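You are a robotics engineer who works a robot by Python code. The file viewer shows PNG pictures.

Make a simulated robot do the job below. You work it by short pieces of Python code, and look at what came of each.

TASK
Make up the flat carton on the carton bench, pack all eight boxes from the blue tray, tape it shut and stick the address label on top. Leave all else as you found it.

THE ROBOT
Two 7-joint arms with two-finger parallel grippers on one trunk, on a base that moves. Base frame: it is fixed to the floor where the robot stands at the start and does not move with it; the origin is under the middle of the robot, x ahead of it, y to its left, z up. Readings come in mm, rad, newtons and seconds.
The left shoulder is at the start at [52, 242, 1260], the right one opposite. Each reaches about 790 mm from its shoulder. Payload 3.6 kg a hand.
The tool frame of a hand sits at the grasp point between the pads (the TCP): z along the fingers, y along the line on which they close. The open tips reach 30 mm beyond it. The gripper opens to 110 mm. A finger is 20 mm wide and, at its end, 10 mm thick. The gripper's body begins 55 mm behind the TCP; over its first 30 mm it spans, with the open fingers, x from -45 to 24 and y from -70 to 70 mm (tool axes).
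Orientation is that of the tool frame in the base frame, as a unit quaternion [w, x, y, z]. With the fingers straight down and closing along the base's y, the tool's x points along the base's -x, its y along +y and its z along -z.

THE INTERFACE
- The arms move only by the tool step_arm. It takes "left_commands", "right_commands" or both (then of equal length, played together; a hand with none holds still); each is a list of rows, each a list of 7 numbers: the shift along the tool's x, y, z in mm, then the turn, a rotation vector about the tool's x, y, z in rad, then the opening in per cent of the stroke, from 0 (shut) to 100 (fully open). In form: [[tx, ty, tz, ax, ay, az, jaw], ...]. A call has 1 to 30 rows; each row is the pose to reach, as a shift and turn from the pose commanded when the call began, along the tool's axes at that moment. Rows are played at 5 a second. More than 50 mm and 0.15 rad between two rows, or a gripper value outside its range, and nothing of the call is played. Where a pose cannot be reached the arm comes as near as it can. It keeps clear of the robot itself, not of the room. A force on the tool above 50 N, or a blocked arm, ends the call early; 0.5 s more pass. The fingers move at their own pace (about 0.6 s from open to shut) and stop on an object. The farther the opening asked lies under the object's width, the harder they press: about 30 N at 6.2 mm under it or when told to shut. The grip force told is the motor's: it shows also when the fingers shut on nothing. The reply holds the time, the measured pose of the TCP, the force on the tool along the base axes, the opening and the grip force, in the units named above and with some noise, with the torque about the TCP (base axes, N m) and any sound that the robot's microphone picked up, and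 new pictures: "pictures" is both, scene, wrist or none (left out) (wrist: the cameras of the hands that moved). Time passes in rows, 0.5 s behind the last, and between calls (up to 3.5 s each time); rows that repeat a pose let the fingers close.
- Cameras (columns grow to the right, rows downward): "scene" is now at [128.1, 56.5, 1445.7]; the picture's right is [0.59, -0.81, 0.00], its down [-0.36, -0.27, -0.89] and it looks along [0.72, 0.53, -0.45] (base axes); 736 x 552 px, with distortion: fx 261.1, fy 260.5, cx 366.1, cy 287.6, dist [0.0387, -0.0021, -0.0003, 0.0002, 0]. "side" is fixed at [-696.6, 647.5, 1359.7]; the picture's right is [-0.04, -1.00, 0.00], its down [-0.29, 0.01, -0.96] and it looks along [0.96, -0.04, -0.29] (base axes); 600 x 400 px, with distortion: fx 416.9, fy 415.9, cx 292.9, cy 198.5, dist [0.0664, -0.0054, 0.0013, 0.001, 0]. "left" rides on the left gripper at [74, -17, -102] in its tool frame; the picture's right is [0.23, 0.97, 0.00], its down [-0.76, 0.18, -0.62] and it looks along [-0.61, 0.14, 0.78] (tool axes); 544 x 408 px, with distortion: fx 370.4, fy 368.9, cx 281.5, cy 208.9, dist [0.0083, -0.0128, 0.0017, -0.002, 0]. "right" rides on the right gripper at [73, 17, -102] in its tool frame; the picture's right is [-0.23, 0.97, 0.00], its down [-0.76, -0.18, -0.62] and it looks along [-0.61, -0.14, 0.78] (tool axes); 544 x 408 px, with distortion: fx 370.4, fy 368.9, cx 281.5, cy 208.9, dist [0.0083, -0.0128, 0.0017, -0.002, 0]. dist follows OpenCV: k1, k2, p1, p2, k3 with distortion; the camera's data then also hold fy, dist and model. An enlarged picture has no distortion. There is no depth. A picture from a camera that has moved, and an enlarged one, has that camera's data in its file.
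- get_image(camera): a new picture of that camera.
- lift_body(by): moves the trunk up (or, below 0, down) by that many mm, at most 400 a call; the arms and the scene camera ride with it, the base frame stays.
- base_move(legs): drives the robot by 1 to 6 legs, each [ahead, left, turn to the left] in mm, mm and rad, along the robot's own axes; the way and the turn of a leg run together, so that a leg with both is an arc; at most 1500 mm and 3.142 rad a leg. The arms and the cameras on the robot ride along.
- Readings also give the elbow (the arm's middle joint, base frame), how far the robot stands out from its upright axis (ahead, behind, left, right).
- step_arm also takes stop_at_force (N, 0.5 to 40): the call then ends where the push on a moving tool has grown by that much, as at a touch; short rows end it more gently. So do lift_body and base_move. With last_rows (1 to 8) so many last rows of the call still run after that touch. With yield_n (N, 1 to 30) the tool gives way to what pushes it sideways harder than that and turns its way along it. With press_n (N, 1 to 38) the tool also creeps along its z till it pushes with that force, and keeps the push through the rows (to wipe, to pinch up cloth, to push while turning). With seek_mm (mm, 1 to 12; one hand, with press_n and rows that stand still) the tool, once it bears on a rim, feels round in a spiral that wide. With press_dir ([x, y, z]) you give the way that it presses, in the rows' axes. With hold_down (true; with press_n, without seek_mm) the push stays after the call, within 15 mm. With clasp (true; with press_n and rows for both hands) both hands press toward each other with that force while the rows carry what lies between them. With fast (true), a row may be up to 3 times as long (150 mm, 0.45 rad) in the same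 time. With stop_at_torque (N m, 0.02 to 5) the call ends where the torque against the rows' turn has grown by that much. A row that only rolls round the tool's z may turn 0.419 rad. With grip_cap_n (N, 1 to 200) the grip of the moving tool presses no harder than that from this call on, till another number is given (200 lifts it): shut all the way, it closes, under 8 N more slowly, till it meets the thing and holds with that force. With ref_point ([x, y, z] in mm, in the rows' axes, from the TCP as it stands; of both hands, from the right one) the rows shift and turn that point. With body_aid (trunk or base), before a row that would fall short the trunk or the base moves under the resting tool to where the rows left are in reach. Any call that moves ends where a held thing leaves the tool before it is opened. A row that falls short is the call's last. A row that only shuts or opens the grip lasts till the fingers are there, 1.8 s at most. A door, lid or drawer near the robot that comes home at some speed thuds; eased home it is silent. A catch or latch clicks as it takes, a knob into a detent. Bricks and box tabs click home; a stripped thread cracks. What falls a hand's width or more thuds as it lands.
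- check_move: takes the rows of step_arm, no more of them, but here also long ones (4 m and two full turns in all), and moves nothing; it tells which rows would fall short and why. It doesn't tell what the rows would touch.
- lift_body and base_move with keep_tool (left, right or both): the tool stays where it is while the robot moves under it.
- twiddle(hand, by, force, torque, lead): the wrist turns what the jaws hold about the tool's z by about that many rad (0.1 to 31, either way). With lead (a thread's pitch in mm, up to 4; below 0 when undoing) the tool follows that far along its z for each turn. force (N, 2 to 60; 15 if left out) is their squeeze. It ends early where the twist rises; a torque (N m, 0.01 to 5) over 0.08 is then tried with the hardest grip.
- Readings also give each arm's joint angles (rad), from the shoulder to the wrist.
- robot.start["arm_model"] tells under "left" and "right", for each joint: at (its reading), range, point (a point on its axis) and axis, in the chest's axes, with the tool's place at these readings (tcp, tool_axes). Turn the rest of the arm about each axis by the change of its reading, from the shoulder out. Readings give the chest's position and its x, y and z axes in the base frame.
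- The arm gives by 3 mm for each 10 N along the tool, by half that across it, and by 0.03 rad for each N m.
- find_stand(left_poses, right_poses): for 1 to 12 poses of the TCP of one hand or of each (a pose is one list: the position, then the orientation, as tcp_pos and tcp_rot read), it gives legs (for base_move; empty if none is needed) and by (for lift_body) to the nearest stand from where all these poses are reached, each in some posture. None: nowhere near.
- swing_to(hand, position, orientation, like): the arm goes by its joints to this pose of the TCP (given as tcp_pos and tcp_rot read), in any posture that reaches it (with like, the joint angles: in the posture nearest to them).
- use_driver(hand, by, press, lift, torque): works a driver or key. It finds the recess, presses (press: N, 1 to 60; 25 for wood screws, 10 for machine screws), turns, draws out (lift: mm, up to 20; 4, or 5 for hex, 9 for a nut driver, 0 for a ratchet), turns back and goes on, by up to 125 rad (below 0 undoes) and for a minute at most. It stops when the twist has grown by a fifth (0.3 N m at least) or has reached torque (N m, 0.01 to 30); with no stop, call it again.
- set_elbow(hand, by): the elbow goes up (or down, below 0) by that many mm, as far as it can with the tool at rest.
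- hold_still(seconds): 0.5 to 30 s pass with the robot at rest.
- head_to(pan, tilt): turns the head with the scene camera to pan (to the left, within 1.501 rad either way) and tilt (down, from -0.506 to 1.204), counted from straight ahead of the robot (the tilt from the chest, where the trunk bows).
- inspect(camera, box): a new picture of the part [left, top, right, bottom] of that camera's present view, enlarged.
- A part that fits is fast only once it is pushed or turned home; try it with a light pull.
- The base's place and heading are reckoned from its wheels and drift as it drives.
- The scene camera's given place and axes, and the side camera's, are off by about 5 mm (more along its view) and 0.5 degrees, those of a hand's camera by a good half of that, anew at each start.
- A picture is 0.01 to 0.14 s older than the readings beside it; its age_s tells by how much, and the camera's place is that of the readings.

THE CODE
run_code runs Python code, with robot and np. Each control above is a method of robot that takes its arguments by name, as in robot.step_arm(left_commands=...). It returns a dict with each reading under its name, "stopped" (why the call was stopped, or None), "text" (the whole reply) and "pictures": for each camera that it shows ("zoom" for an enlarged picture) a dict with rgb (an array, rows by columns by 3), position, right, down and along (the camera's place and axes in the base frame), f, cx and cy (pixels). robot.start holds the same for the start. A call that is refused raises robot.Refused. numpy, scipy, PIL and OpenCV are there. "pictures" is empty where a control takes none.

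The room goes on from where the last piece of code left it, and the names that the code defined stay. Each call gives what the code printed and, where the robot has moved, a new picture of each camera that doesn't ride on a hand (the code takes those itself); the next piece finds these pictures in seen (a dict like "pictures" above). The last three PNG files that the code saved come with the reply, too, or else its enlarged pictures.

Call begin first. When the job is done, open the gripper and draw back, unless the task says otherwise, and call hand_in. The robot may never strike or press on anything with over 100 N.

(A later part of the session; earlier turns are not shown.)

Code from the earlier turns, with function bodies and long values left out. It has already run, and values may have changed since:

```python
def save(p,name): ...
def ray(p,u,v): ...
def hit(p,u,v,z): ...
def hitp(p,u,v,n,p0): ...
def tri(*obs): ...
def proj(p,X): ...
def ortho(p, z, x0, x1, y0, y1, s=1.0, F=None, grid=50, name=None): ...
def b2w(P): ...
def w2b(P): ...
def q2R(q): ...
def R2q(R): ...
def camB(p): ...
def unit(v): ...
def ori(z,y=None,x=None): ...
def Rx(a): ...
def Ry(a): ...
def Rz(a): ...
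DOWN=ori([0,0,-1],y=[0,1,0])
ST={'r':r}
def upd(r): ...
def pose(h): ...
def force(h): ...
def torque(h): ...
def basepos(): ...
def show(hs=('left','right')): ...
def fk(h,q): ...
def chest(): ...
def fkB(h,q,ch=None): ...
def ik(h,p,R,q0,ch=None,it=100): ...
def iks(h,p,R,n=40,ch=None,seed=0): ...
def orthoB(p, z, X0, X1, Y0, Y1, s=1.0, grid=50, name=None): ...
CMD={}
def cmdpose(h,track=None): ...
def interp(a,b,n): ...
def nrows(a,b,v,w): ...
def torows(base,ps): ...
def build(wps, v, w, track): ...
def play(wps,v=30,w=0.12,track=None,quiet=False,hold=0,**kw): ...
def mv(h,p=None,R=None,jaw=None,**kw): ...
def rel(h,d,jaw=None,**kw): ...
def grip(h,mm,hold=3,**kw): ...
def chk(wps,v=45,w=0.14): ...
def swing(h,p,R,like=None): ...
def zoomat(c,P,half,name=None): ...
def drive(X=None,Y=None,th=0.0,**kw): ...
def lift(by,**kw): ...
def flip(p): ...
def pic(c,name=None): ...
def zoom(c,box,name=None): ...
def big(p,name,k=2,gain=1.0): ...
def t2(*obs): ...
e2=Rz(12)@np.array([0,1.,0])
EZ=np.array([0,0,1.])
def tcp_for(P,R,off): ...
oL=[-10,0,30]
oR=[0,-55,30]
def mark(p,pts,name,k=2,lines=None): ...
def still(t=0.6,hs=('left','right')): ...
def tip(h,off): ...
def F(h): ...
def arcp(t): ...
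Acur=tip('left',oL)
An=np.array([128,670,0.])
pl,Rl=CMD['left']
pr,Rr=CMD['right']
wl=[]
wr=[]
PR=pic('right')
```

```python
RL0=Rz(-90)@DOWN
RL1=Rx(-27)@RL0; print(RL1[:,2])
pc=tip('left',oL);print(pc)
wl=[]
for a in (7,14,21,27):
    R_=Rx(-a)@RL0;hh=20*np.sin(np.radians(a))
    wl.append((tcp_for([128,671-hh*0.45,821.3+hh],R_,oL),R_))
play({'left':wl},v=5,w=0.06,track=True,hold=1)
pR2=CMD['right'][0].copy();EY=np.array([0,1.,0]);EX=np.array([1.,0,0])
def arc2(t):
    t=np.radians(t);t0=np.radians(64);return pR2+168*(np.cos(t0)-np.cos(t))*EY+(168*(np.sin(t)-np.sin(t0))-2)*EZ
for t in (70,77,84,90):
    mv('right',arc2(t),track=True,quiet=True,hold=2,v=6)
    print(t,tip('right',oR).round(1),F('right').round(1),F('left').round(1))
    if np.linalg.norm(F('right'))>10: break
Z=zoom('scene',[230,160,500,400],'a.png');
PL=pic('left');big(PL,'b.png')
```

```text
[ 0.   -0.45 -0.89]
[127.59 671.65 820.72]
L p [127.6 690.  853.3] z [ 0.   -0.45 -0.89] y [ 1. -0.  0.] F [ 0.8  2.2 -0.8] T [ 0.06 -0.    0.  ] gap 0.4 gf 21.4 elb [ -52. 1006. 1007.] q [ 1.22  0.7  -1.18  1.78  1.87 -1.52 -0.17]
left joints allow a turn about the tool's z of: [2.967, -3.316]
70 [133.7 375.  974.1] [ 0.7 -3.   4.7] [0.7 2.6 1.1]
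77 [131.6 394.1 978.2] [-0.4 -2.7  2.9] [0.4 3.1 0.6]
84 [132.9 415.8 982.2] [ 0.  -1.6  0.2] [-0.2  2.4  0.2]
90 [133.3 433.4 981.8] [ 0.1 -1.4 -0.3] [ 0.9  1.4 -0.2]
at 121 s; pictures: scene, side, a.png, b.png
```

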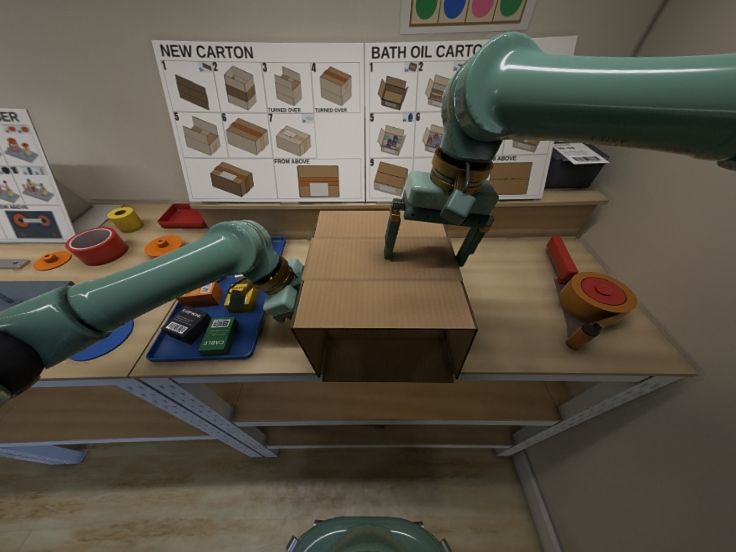

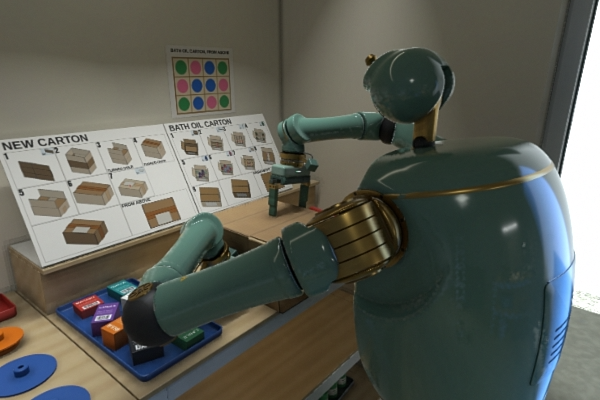

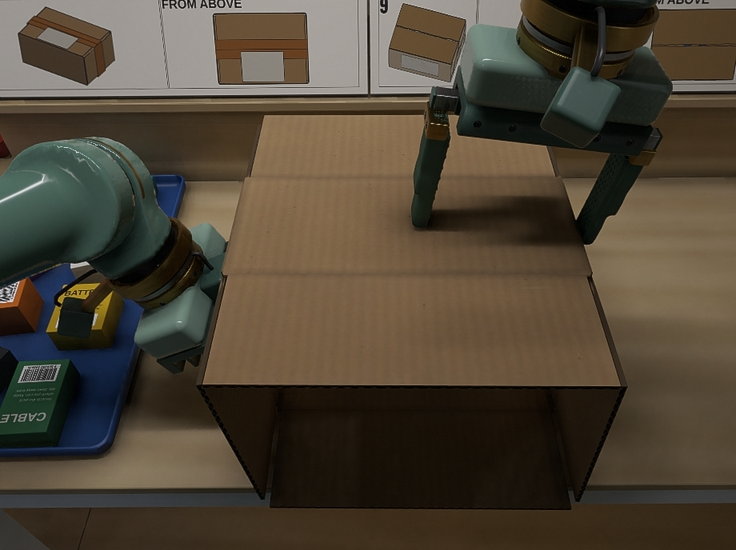

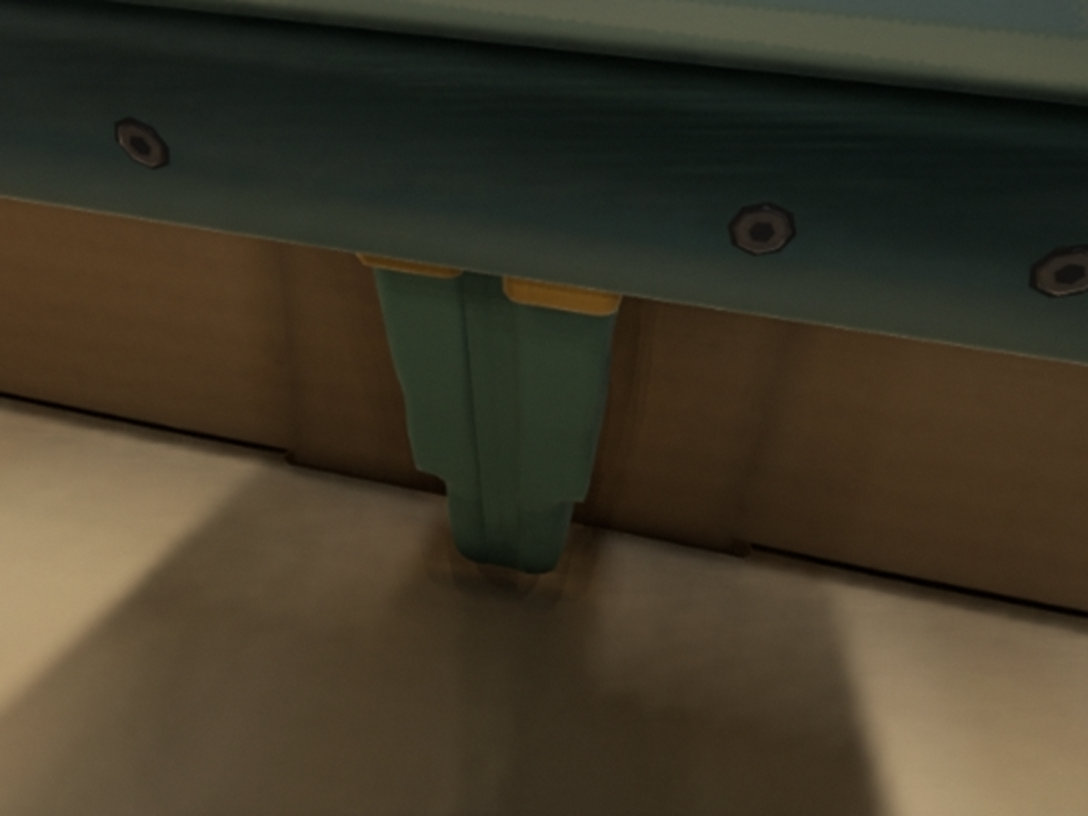

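```python
dz=0
for i in range(8):
    if F('right')[2]>5.5: break
    dz-=1.2;mv('right',arc2(90)+dz*EZ,track=True,quiet=True,hold=2)
print(dz,F('right'))
p,R_=pose('left')
play({'left':[(p+[0,8,6],R_),(p+[0,55,110],R_),([60,830,1060],Rz(-45)@DOWN)]},v=20,quiet=True)
for t in (95,100,105,110):
    mv('right',arc2(t)+dz*EZ,track=True,quiet=True,hold=2,v=5)
    f=F('right');tq=(-f[1]*np.sin(np.radians(t))-f[2]*np.cos(np.radians(t)))*0.168
    print(t,tip('right',oR).round(1),f.round(1),round(tq,2))
    dz+=np.clip((f[2]-5)*0.25,-1,1.5)
Z=zoom('scene',[230,160,500,400],'a.png');
```

```text
-3.5999999999999996 [ 1.3  -1.25  5.7 ]
95 [132.  448.5 978.6] [1.  1.  1.9] -0.13
100 [132.2 461.6 976.1] [0.7 0.5 1.4] -0.05
105 [133.  476.5 971.5] [ 1.  -0.3  2.2] 0.15
110 [133.4 489.6 966.4] [-1.1 -0.6  0.2] 0.11
at 132 s; pictures: scene, side, a.png
```

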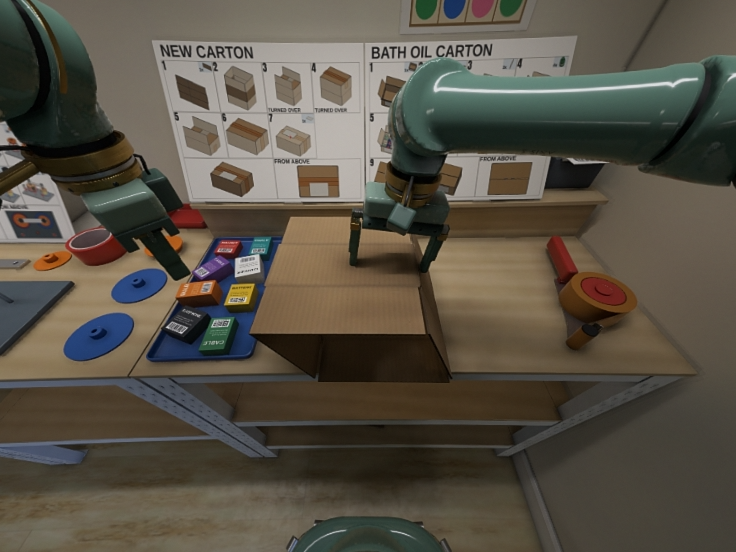

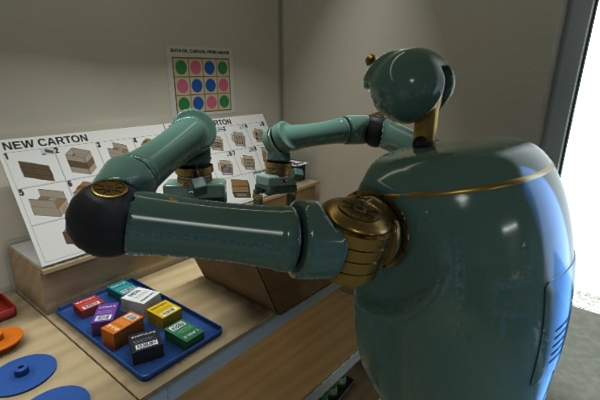

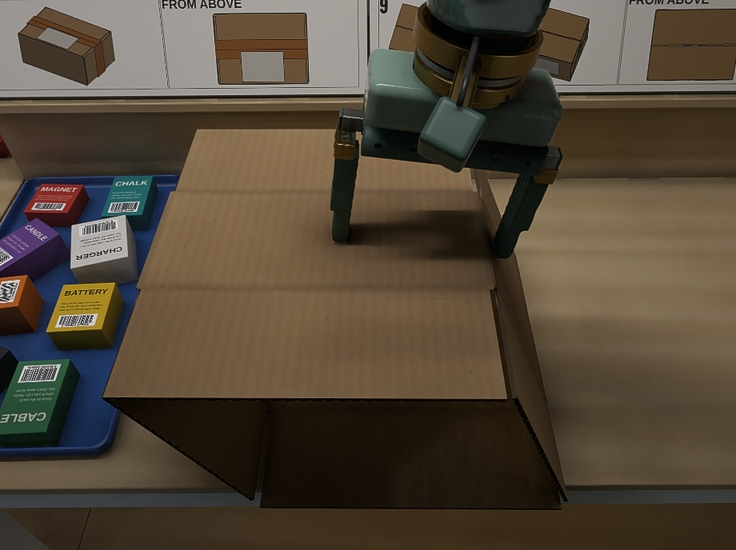

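```python
def rim(p,pix,X):
    P=[hitp(p,u,v,[1,0,0],[X,0,0]) for u,v in pix];return np.array(P)
print(rim(Z,[(104,399),(514,399),(567,499),(252,499)],-10))
for t in (104,98,92,86):
    mv('right',arc2(t)+(dz+(110-t)*0.55)*EZ,track=True,quiet=True,hold=1,v=5)
    print(t,F('right').round(1))
rel('right',[0,-40,50],v=10,quiet=True)
still(3,('right',))
Z=zoom('scene',[230,160,500,400],'a.png');
```

```text
[[-10.   728.35 989.19]
 [-10.   497.67 986.28]
 [-10.   432.73 844.21]
 [-10.   666.23 848.54]]
104 [0.7 0.1 0.3]
98 [ 0.1 -0.5 -0.1]
92 [ 0.4  0.3 -0.3]
86 [-0.4  1.  -0.1]
R p [ 134.8  434.  1075.3] z [-0.    0.14 -0.99] y [0.   0.99 0.14] F [ 0.3 -0.  -0.2] T [-0.01 -0.01 -0.03] gap 110.1 gf 0.1 elb [ -34.  173. 1233.] q [ 2.17  0.64 -1.69  1.69  2.56 -1.86  1.63]
at 141 s; pictures: scene, side, a.png
```

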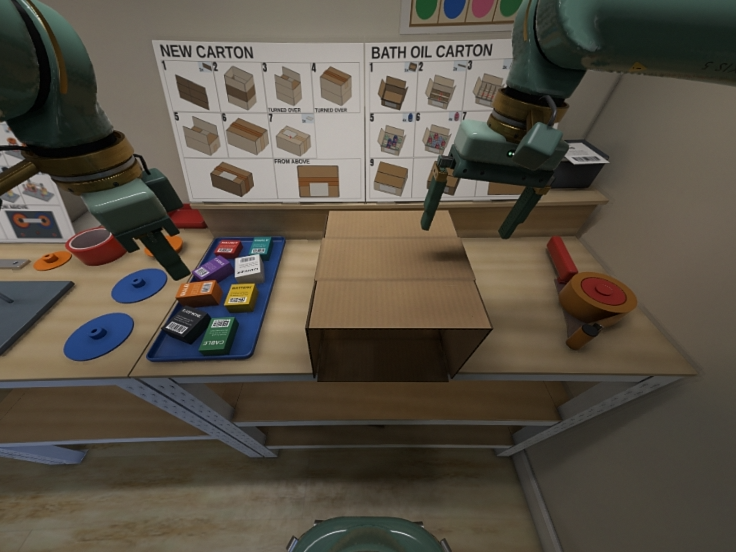

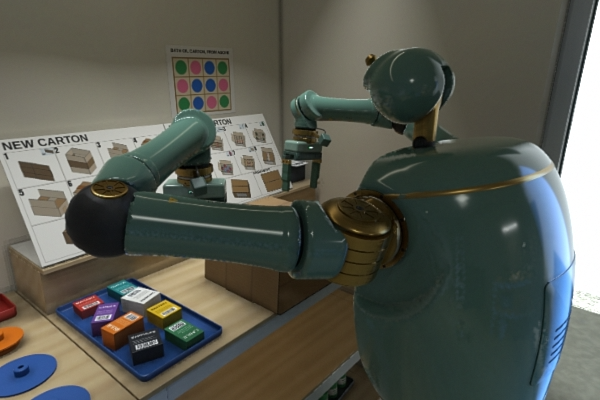

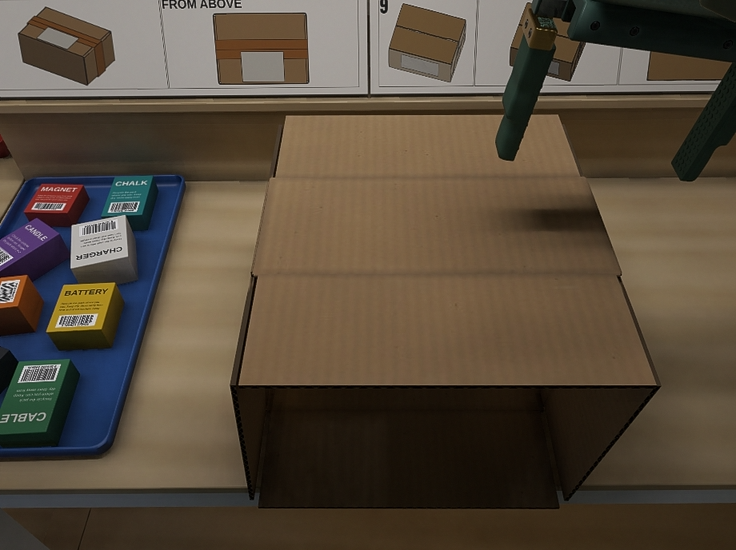

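```python
for X in (-5,0,5): print(X,rim(Z,[(231,387),(661,387),(567,500),(251,499),(259,508),(559,509)],X))
print([hit(Z,u,v,823) for u,v in[(259,508),(559,509)]],[hit(Z,u,v,820) for u,v in[(620,487),(150,489)]])
print([hit(Z,u,v,992).round(1) for u,v in[(238,386),(654,386),(251,276),(622,276),(268,178),(587,178),(285,115),(559,115)]])
FWD=Ry(-90)@DOWN
for dX in (0,-80):
  for dZ in (0,-60):
    ch=(chest()[0]+[dX,0,dZ],chest()[1])
    for h,P in (('right',[20,430,905]),('left',[20,665,905])):
        for m,q,pts in iks(h,P,FWD,40,ch)[:3]: print(dX,dZ,h,round(m,2),q,pts[3].round(0))
```

```text
-5 [[ -5.   657.33 992.92]
 [ -5.   414.02 990.02]
 [ -5.   428.21 830.16]
 [ -5.   669.39 836.5 ]
 [ -5.   665.78 818.99]
 [ -5.   430.18 812.47]]
0 [[  0.   659.43 985.05]
 [  0.   409.5  982.07]
 [  0.   424.07 817.86]
 [  0.   671.82 824.38]
 [  0.   668.1  806.39]
 [  0.   426.1  799.69]]
5 [[  5.   661.52 977.18]
 [  5.   404.98 974.12]
 [  5.   419.93 805.57]
 [  5.   674.24 812.25]
 [  5.   670.42 793.79]
 [  5.   422.02 786.91]]
[array([ -6.59, 665.04, 823.  ]), array([ -9.12, 433.55, 823.  ])] [array([  9.36, 380.26, 820.  ]), array([ 10.54, 753.88, 820.  ])]
[array([ -3.8, 653.7, 992. ]), array([ -5.6, 418.9, 992. ]), array([ 80.9, 656.8, 992. ]), array([ 79., 413., 992.]), array([183.7, 656.4, 992. ]), array([181.9, 410.8, 992. ]), array([270.8, 650.8, 992. ]), array([269. , 413.7, 992. ])]
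0 0 right 0.1 [ 0.53  0.77 -1.44  2.41  1.43  1.82 -2.25] [-200.  142.  901.]
0 0 right 0.1 [ 0.44  0.75 -1.35  2.41  1.45  1.73 -2.24] [-219.  145.  893.]
0 0 right 0.1 [-0.4   0.08 -0.44  2.41 -1.02 -0.5   1.04] [-437.  327.  859.]
0 0 left 0.2 [ 1.    0.47 -1.91  2.31  0.08 -2.58  2.6 ] [-74. 937. 923.]
0 0 left 0.2 [ 0.58  0.53 -1.51  2.31  1.33  1.98 -2.44] [-168.  952.  869.]
0 0 left 0.2 [ 0.41  0.5  -1.35  2.31 -0.66 -1.78  1.84] [-208.  947.  853.]
0 -60 left 0.04 [ 0.74  0.48 -1.54  2.47 -0.26 -2.22  1.99] [-125.  939.  824.]
0 -60 left 0.04 [ 0.43  0.43 -1.27  2.47  1.44  1.82 -2.66] [-202.  927.  786.]
0 -60 left 0.04 [ 0.53  0.46 -1.36  2.47  1.4   1.95 -2.68] [-175.  934.  797.]
-80 0 right 0.26 [-0.07  0.15 -0.45  2.26  2.05  0.68 -2.48] [-419.  306.  825.]
-80 0 right 0.26 [ 0.35  0.61 -0.96  2.26  1.78  1.33 -2.19] [-308.  178.  868.]
-80 0 right 0.26 [ 0.41  0.65 -1.03  2.26 -0.58 -1.4   1.77] [-293.  170.  877.]
-80 0 left 0.35 [ 0.37  0.4  -1.03  2.17  1.67  1.41 -2.31] [-291.  920.  842.]
-80 0 left 0.35 [ 1.11  0.52 -1.79  2.17  0.01 -2.2   2.44] [-135.  949.  951.]
-80 0 left 0.35 [ 0.3   0.36 -0.95  2.17 -0.72 -1.32  1.56] [-309.  909.  835.]
-80 -60 right 0.1 [ 0.41  0.59 -0.9   2.41 -0.41 -1.45  1.54] [-288.  183.  810.]
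-80 -60 right 0.1 [ 1.    0.77 -1.51  2.41 -0.1  -1.93  2.12] [-187.  141.  902.]
-80 -60 right 0.1 [ 1.31  0.74 -1.84  2.41  0.11 -2.17  2.44] [-144.  146.  954.]
-80 -60 left 0.2 [ 1.26  0.51 -1.78  2.31  0.27 -2.38  2.48] [-109.  947.  928.]
-80 -60 left 0.2 [ 0.88  0.52 -1.41  2.31 -0.14 -2.    1.98] [-173.  950.  853.]
-80 -60 left 0.2 [ 0.77  0.5  -1.31  2.31  1.69  1.89 -2.5 ] [-194.  945.  834.]
at 141 s; pictures: none, as the robot has not moved
```

```python
play({'left':[([60,700,1080],DOWN,50)],'right':[([60,420,1080],DOWN,50)]},quiet=True)
drive(-480,560);show()
RP=Ry(-72)@DOWN
yl,yr=662.,422.5
W0={'left':[([-70,yl,1020],Ry(-35)@DOWN),([-55,yl,925],RP)],'right':[([-70,yr,1020],Ry(-35)@DOWN),([-55,yr,925],RP)]}
chk(W0)
```

```text
base [-475.35  558.     -0.01] None
L p [ -46.7  670.8 1079.8] z [ 0.  0. -1.] y [0. 1. 0.] F [-0.3  0.2 -0.7] T [ 0.    0.   -0.01] gap 55.2 gf 0.0 elb [-142.  948. 1258.] q [ 2.25  0.6  -1.69  1.95  2.62 -1.92  1.95]
R p [ -49.6  391.5 1080.3] z [ 0.   -0.01 -1.  ] y [ 0.    1.   -0.01] F [ 0.1 -0.1  0.2] T [-0.02 -0.04  0.  ] gap 54.8 gf 0.1 elb [-172.  132. 1265.] q [ 2.31  0.71 -1.77  1.99  2.62 -1.9   1.84]
left hand would fall short: row 6, 7, 8, 9, 10 (row 6: joint 4 at its end (1 is at the shoulder); short by 10.0 mm and 0.07 rad; another posture of the arm reaches the last pose; with body_aid the robot looks for a place from which the rows are in reach)
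right hand would fall short: row 6, 7, 8, 9, 10 (row 6: joint 4 at its end (1 is at the shoulder); short by 18.0 mm and 0.122 rad; another posture of the arm reaches the last pose; with body_aid the robot looks for a place from which the rows are in reach)
at 145 s; pictures: scene, side
```

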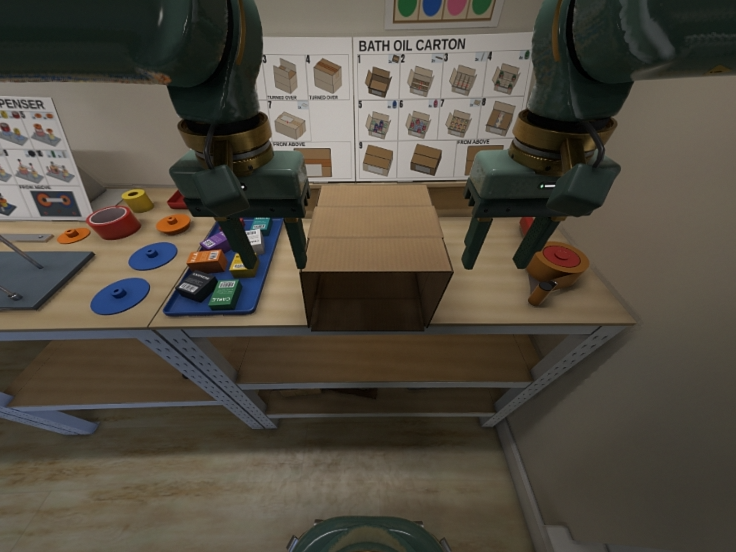

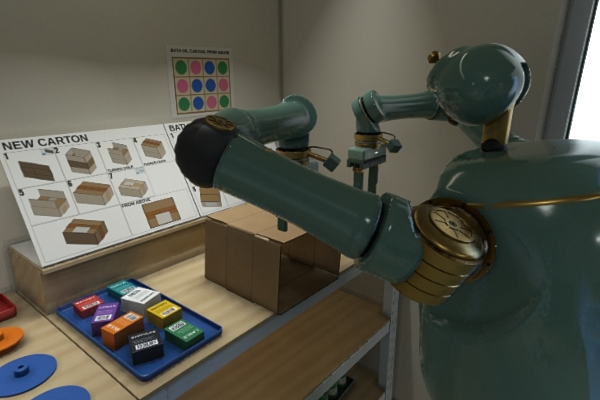

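```python
lift(110);drive(-510,550);show()
W0={'left':[([-70,yl,1060],Ry(-30)@DOWN),([-55,yl,925],RP)],'right':[([-70,yr,1060],Ry(-30)@DOWN),([-55,yr,925],RP)]}
chk(W0)
def rotY(P,R,piv,piv2,a):
    Q=Ry(a);return np.array(piv2,float)+Q@(np.array(P,float)-piv),Q@R
piv=np.array([270,0,820.])
W1={h:W0[h]+[([15,y,905],RP)]+[rotY([15,y,905],RP,piv,[270-230*a/90,0,832],a) for a in range(10,91,10)] for h,y in(('left',yl),('right',yr))}
chk(W1)
```

```text
chest [-443.5   556.27 1247.4 ] None
base [-513.56  547.16   -0.01] None
L p [ -81.8  664.1 1189.9] z [ 0.  0. -1.] y [0. 1. 0.] F [ 0.6 -0.  -0.5] T [-0.01  0.04  0.  ] gap 55.2 gf 0.1 elb [-215.  919. 1399.] q [ 2.27  0.53 -1.89  1.81  2.61 -1.76  1.73]
R p [ -84.2  383.7 1189.3] z [ 0.   -0.01 -1.  ] y [ 0.    1.   -0.01] F [-0.8 -1.2  0.5] T [-0.03 -0.01 -0.01] gap 54.8 gf 0.2 elb [-240.  139. 1392.] q [ 2.29  0.64 -1.92  1.86  2.6  -1.79  1.66]
every row is in reach
left hand would fall short: row 29, 30 (row 29: the arm is stretched; short by 11.0 mm and 0.087 rad; no clear posture reaches the last pose from here; it does with the base 100.0 mm ahead and 0.0 to the left; it does with the tool turned by [0.384, -0.349, 0.0] rad about the base axes; with body_aid the robot looks for a place from which the rows are in reach)
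right hand would fall short: row 29, 30 (row 29: the arm is stretched; short by 13.0 mm and 0.087 rad; no clear posture reaches the last pose from here; it does with the base 100.0 mm ahead and 0.0 to the left; it does with the tool turned by [0.384, -0.349, 0.0] rad about the base axes; with body_aid the robot looks for a place from which the rows are in reach)
at 148 s; pictures: scene, side
```

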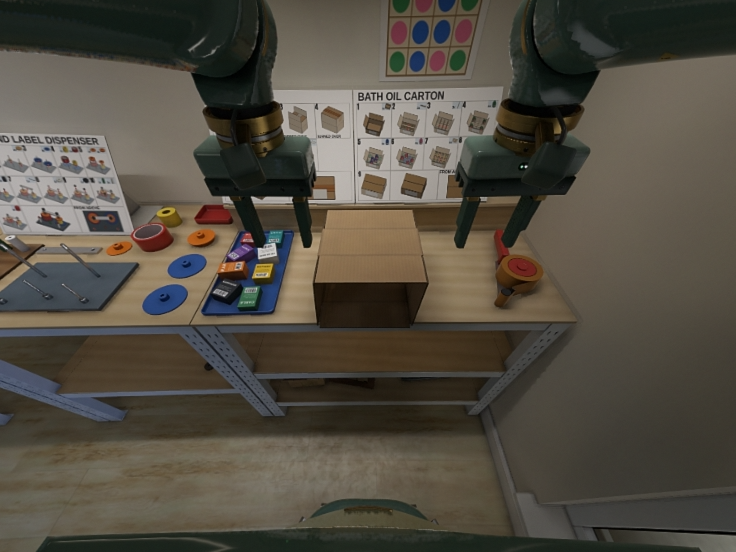

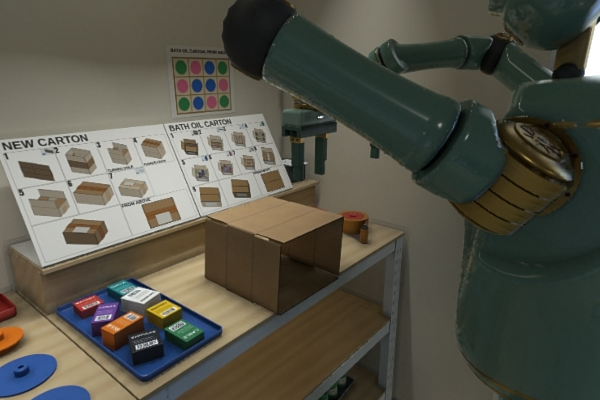

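```python
play(W0,v=25)
PL=pic('left');PR=pic('right')
mark(PL,None,'a.png',lines=[[[-3,657,990],[-3,670,824]]]);mark(PR,None,'b.png',lines=[[[-3,413,990],[-3,426,824]]])
```

```text
L p [-56.8 661.4 926.5] z [ 0.95  0.   -0.3 ] y [-0.  1.  0.] F [ 0.3 -0.6 -0.6] T [-0.02 -0.02  0.02] gap 55.2 gf 0.0 elb [-196.  913. 1121.] q [ 1.26  0.5  -2.11  2.04  0.35 -2.03  2.72]
R p [-55.6 422.6 924. ] z [ 0.95 -0.   -0.31] y [0. 1. 0.] F [ 0.1 -0.1 -0.3] T [-0.03  0.   -0.02] gap 54.8 gf 0.0 elb [-211.  168. 1122.] q [ 1.27  0.52 -2.11  2.04  0.3  -1.97  2.69]
left joints allow a turn about the tool's z of: [6.283, -2.094] | right joints allow a turn about the tool's z of: [2.269, -6.109]
at 151 s; pictures: scene, side, a.png, b.png
```

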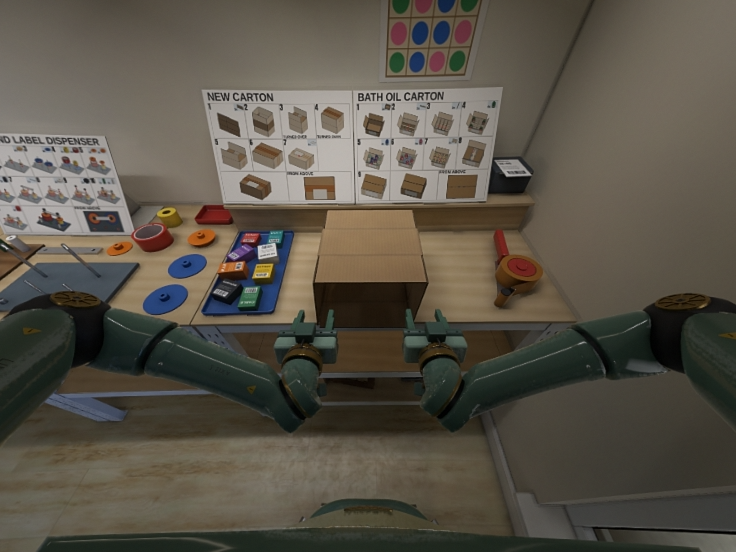

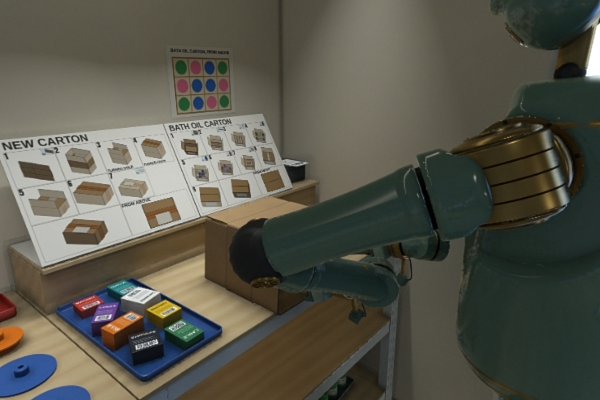

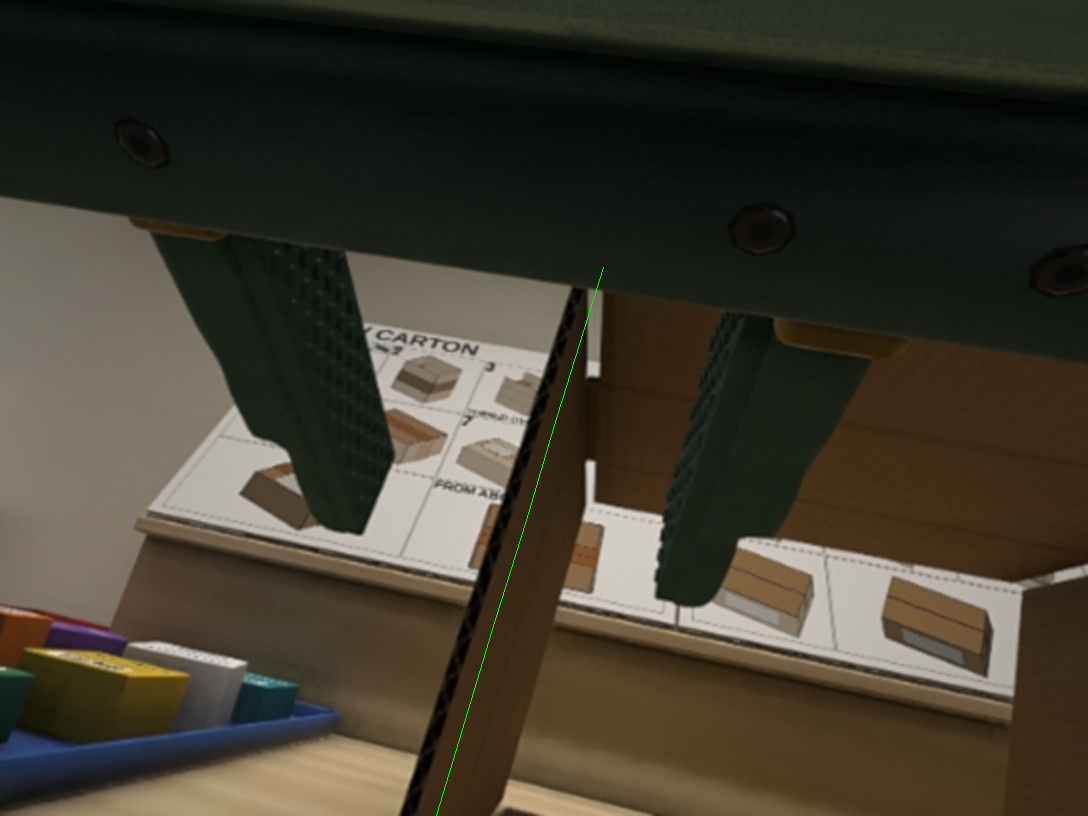

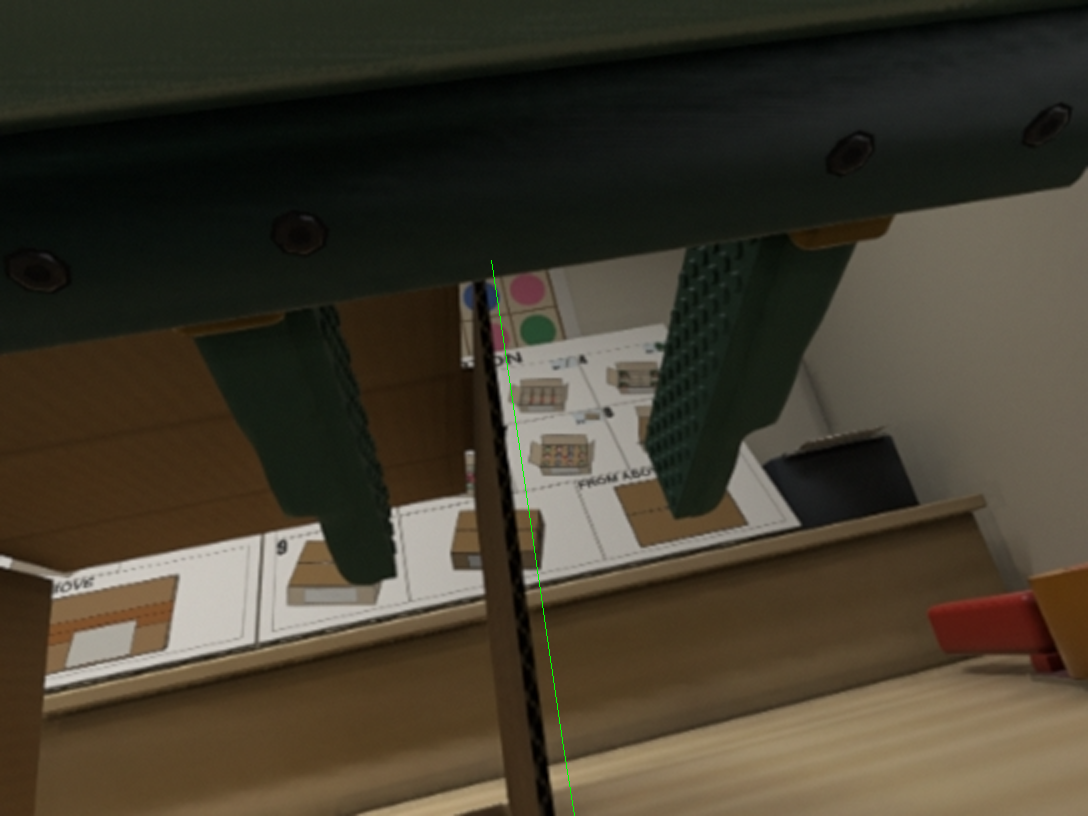

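```python
def toolpts(h,pts):
    p,R=pose(h);return np.array(pts,float)@R.T+p
for h,P,obs in (('left',PL,[(362,533),(393,462),(656,598),(662,520)]),('right',PR,[(394,579),(388,505),(675,518),(645,447)])):
    g=ST['r'][h+'_finger_gap']/2
    print(h,(proj(P,toolpts(h,[[10,g,30],[-10,g,30],[10,-g,30],[-10,-g,30]]))*2+.5).round(0).tolist(),obs)
for uv in [(578,292),(485,575),(410,812)]: print(hitp(PL,uv[0]/2,uv[1]/2,EX,[-4,0,0]))
for uv in [(479,285),(512,550),(546,812)]: print(hitp(PR,uv[0]/2,uv[1]/2,EX,[-4,0,0]))
```

```text
left [[377.0, 517.0], [409.0, 438.0], [650.0, 576.0], [662.0, 488.0]] [(362, 533), (393, 462), (656, 598), (662, 520)]
right [[395.0, 593.0], [384.0, 504.0], [670.0, 535.0], [638.0, 454.0]] [(394, 579), (388, 505), (675, 518), (645, 447)]
[ -4.   661.79 980.63]
[ -4.   668.74 904.08]
[ -4.   672.81 853.56]
[ -4.   417.77 982.38]
[ -4.   424.09 912.68]
[ -4.   428.76 859.02]
at 151 s; pictures: none, as the robot has not moved
```

```python
from scipy.optimize import least_squares
def camT(h,P):
    p,R=pose(h);c=dict(P);c['position']=R.T@(P['position']-p)
    for k in('right','down','along'): c[k]=R.T@P[k]
    return c
OBS={'left':[(55,1,(234,506)),(55,-1,(272,432)),(-55,1,(810,630)),(-55,-1,(810,541)),(27.6,1,(362,533)),(27.6,-1,(393,462)),(-27.6,1,(656,598))],
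     'right':[(55,1,(252,605)),(55,-1,(253,518)),(-55,1,(803,491)),(-55,-1,(762,421)),(27.4,1,(394,579)),(-27.4,1,(675,518)),(-27.4,-1,(645,447))]}
CT={h:camT(h,P) for h,P in(('left',PL),('right',PR))}
for h in OBS:
    def res(x):
        c=dict(CT[h]);c['position']=c['position']+x[:3]
        return ((proj(c,[[s*x[3],y+np.sign(y)*x[4],30] for y,s,_ in OBS[h]])*2+.5)-np.array([o for _,_,o in OBS[h]])).ravel()
    s=least_squares(res,[0,0,0,10,0]);print(h,CT[h]['position'],s.x,np.abs(s.fun).max())
```

```text
left [  74.97  -17.81 -102.08] [-6.23  0.39  2.39  9.    1.04] 3.441439774028993
right [  72.1    16.39 -102.68] [ 4.25  1.91 -2.61  9.6   1.57] 3.2635580894682334
at 151 s; pictures: none, as the robot has not moved
```

```python
CORR={'left':np.array([-6.0,0.4,2.6]),'right':np.array([4.2,1.9,-2.7])}
def fixcam(c,p):
    if c in CORR:
        p=flip(p);p['position']=p['position']+pose(c)[1]@CORR[c]
    return p
def pic(c,name=None):
    p=fixcam(c,camB(robot.get_image(camera=c)['pictures'][c]))
    if name: save(p,name)
    return p
def zoom(c,box,name=None):
    if c in('left','right'): box=[544-box[2],408-box[3],544-box[0],408-box[1]]
    p=fixcam(c,camB(robot.inspect(camera=c,box=[int(round(x)) for x in box])['pictures']['zoom']))
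    if name: save(p,name)
    return p
PL=pic('left');PR=pic('right')
a=[hitp(PL,uv[0]/2,uv[1]/2,EX,[-4,0,0]) for uv in [(578,292),(485,575),(410,812)]];b=[hitp(PR,uv[0]/2,uv[1]/2,EX,[-4,0,0]) for uv in [(479,285),(512,550),(546,812)]]
print(a,b)
yl,yr=667.5,427.0
RP=Rx(3)@Ry(-72)@DOWN
play({'left':[([-25,yl,915],RP,45),([16,yl,906],RP,45)],'right':[([-25,yr,915],RP,45),([16,yr,906],RP,45)]},v=12,stop_at_force=5,quiet=True)
play({'left':[(None,None,j) for j in (30,15,8,0)],'right':[(None,None,j) for j in (30,15,8,0)]},hold=4,track=True)
PL=pic('left');PR=pic('right');big(PL,'a.png');big(PR,'b.png')
```

```text
[array([ -4.  , 661.72, 983.21]), array([ -4.  , 668.5 , 908.55]), array([ -4.  , 672.47, 859.3 ])] [array([ -4.  , 419.21, 981.35]), array([ -4.  , 425.67, 910.09]), array([ -4.  , 430.44, 855.23])]
L p [ 18.6 668.8 905.4] z [ 0.95  0.02 -0.31] y [-0.    1.    0.05] F [-0.4  2.8 -0.8] T [0.07 0.01 0.19] gap 2.8 gf 30.2 elb [-195.  903. 1122.] q [ 1.28  0.48 -2.05  1.77  0.24 -1.69  2.54]
R p [ 16.  425.7 907. ] z [ 0.95  0.01 -0.31] y [0.   1.   0.05] F [-0.5 -2.7  1.3] T [-0.02  0.04 -0.23] gap 3.0 gf 29.6 elb [-204.  182. 1122.] q [ 1.27  0.48 -2.03  1.78  0.18 -1.63  2.58]
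left joints allow a turn about the tool's z of: [5.934, -2.269] | right joints allow a turn about the tool's z of: [2.269, -6.109]
at 157 s; pictures: scene, side, a.png, b.png
```

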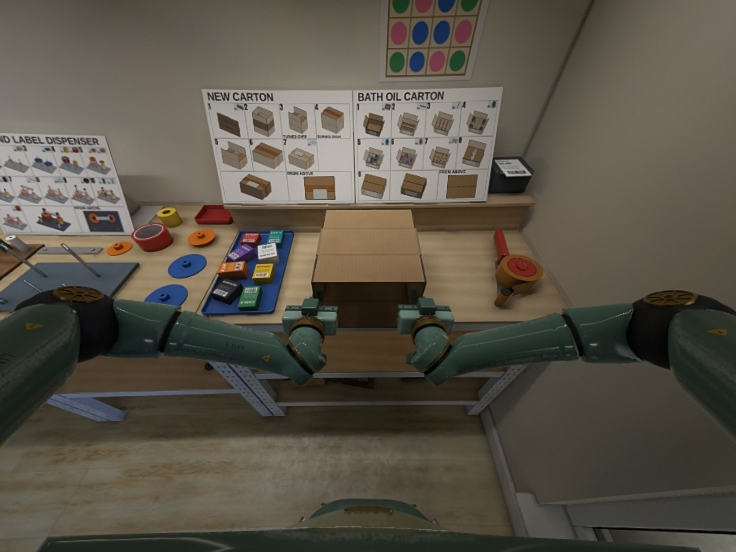

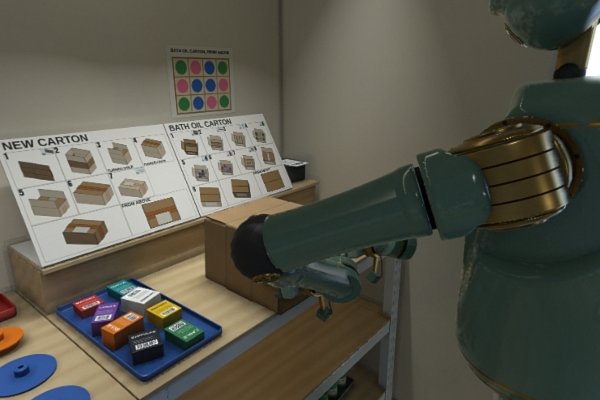

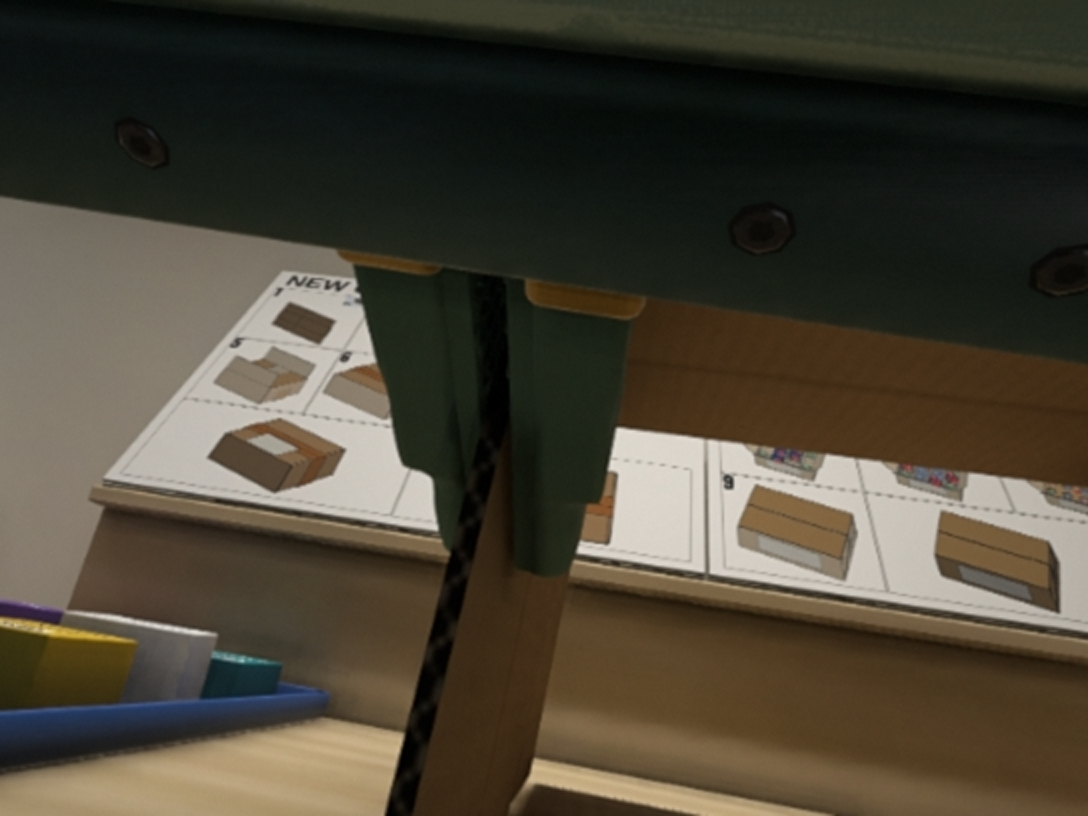

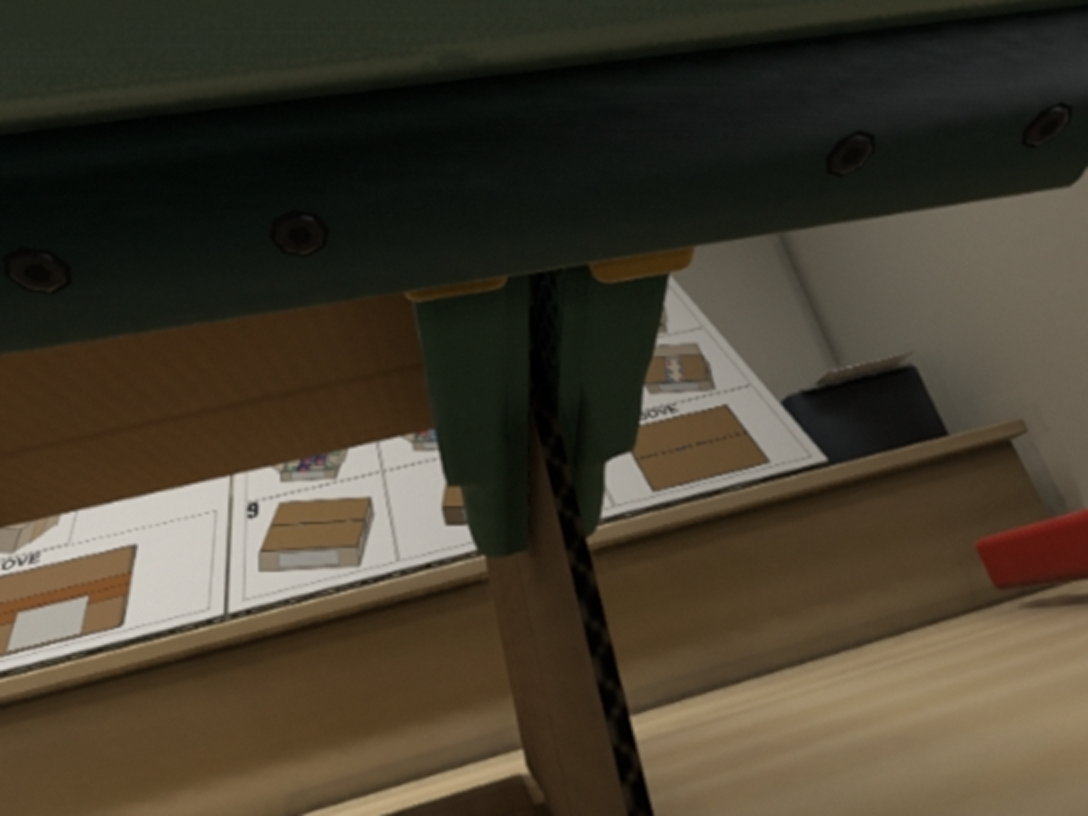

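```python
RP0=Ry(-72)@DOWN
yl0,yr0=673.3,430.2
def lean(a):
    s,c=np.sin(np.radians(a)),np.cos(np.radians(a))
    return {h:([17,y+84*s,822.5+84*c],Rx(-a)@RP0) for h,y in(('left',yl0),('right',yr0))}
def seq(ds): return {h:[d[h] for d in ds] for h in ds[0]}
for a in (0,12,20,26.5):
    play(seq([lean(a)]),v=6,w=0.05,track=True,hold=3,quiet=True)
    print(a,F('left').round(1),F('right').round(1),torque('left'),torque('right'))
Z=zoom('scene',[250,170,490,350],'a.png')
play(seq([lean(12),lean(0)]),v=6,w=0.05,track=True,hold=5)
```

```text
0 [-0.3  0.7  0.4] [ 1.  -1.8 -0.3] [0.04 0.02 0.08] [-0.08  0.07 -0.08]
12 [-0.  -1.  -0.3] [-0.1  0.1  1. ] [ 0.07 -0.03  0.06] [ 0.01 -0.04  0.01]
20 [-0.3  0.2 -0.4] [0.4 0.8 2.8] [0.16 0.02 0.05] [-0.01 -0.04 -0.08]
26.5 [-0.8 -0.  -0.3] [0.1 0.6 0.6] [0.11 0.04 0.04] [ 0.09  0.07 -0.12]
L p [ 19.  672.4 905.1] z [ 0.95  0.   -0.31] y [-0.  1. -0.] F [0.3 3.2 1.1] T [0.04 0.01 0.16] gap 2.8 gf 30.1 elb [-234.  933. 1072.] q [ 1.02  0.57 -1.71  1.78  0.03 -1.54  2.28]
R p [ 17.7 429.4 906.6] z [ 0.95 -0.   -0.31] y [ 0.  1. -0.] F [ 0.3 -2.3  0.2] T [ 0.   -0.06 -0.22] gap 3.0 gf 30.3 elb [-200.  189. 1122.] q [ 1.27  0.46 -2.03  1.76  0.22 -1.65  2.54]
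left joints allow a turn about the tool's z of: [5.934, -2.269] | right joints allow a turn about the tool's z of: [2.269, -5.934]
at 167 s; pictures: scene, side, a.png
```

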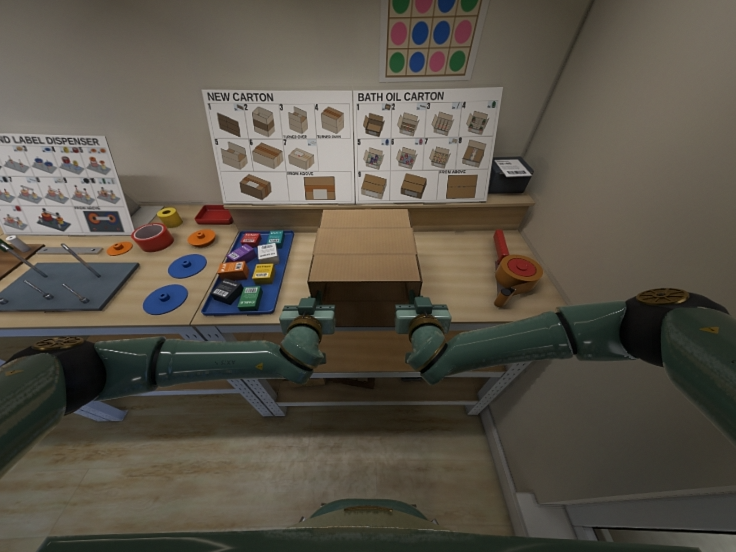

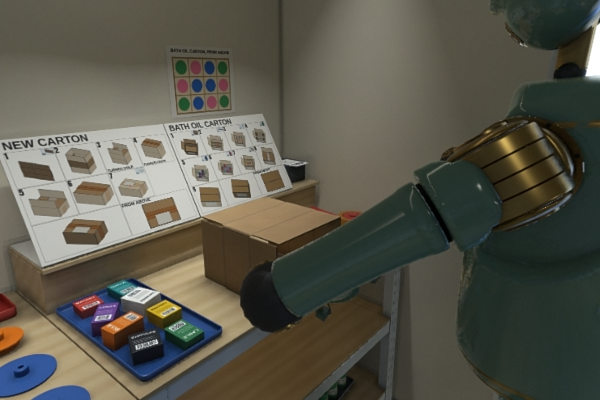

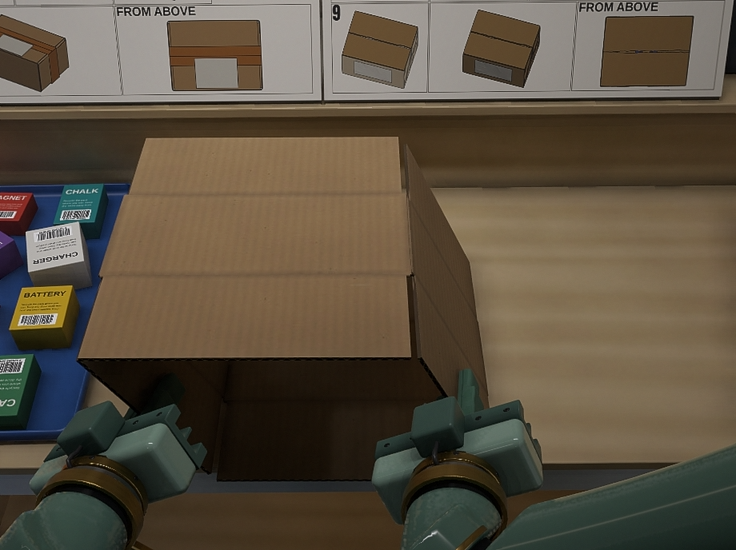

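```python
piv=np.array([270,0,820.])
st={'left':([17,673.8,906.5],RP0),'right':([17,429.7,906.5],RP0)}
W={h:[(np.array(st[h][0])+[0,0,14],RP0)]+[rotY(st[h][0],RP0,piv,[270-290*a/90,0,838],a) for a in range(6,91,6)] for h in st}
chk(W)
play(W,v=14,w=0.07,track=True,hold=2)
```

```text
every row is in reach
L p [  69.   672.6 1091.5] z [-0.32 -0.   -0.95] y [ 0.  1. -0.] F [-0.3  0.7 -1.2] T [0.03 0.38 0.04] gap 2.8 gf 30.3 elb [-146.  773. 1256.] q [ 1.68  0.05 -1.43  0.49  2.58 -2.5   1.46]
R p [  68.2  428.9 1091.2] z [-0.31 -0.01 -0.95] y [ 0.    1.   -0.01] F [-1.5  0.1 -0.6] T [ 0.03 -0.35 -0.05] gap 3.0 gf 30.0 elb [-153.  352. 1262.] q [ 1.73 -0.06 -1.7   0.33  2.74 -2.4   1.31]
left joints allow a turn about the tool's z of: [4.712, -1.571] | right joints allow a turn about the tool's z of: [1.745, -4.538]
at 175 s; pictures: scene, side
```

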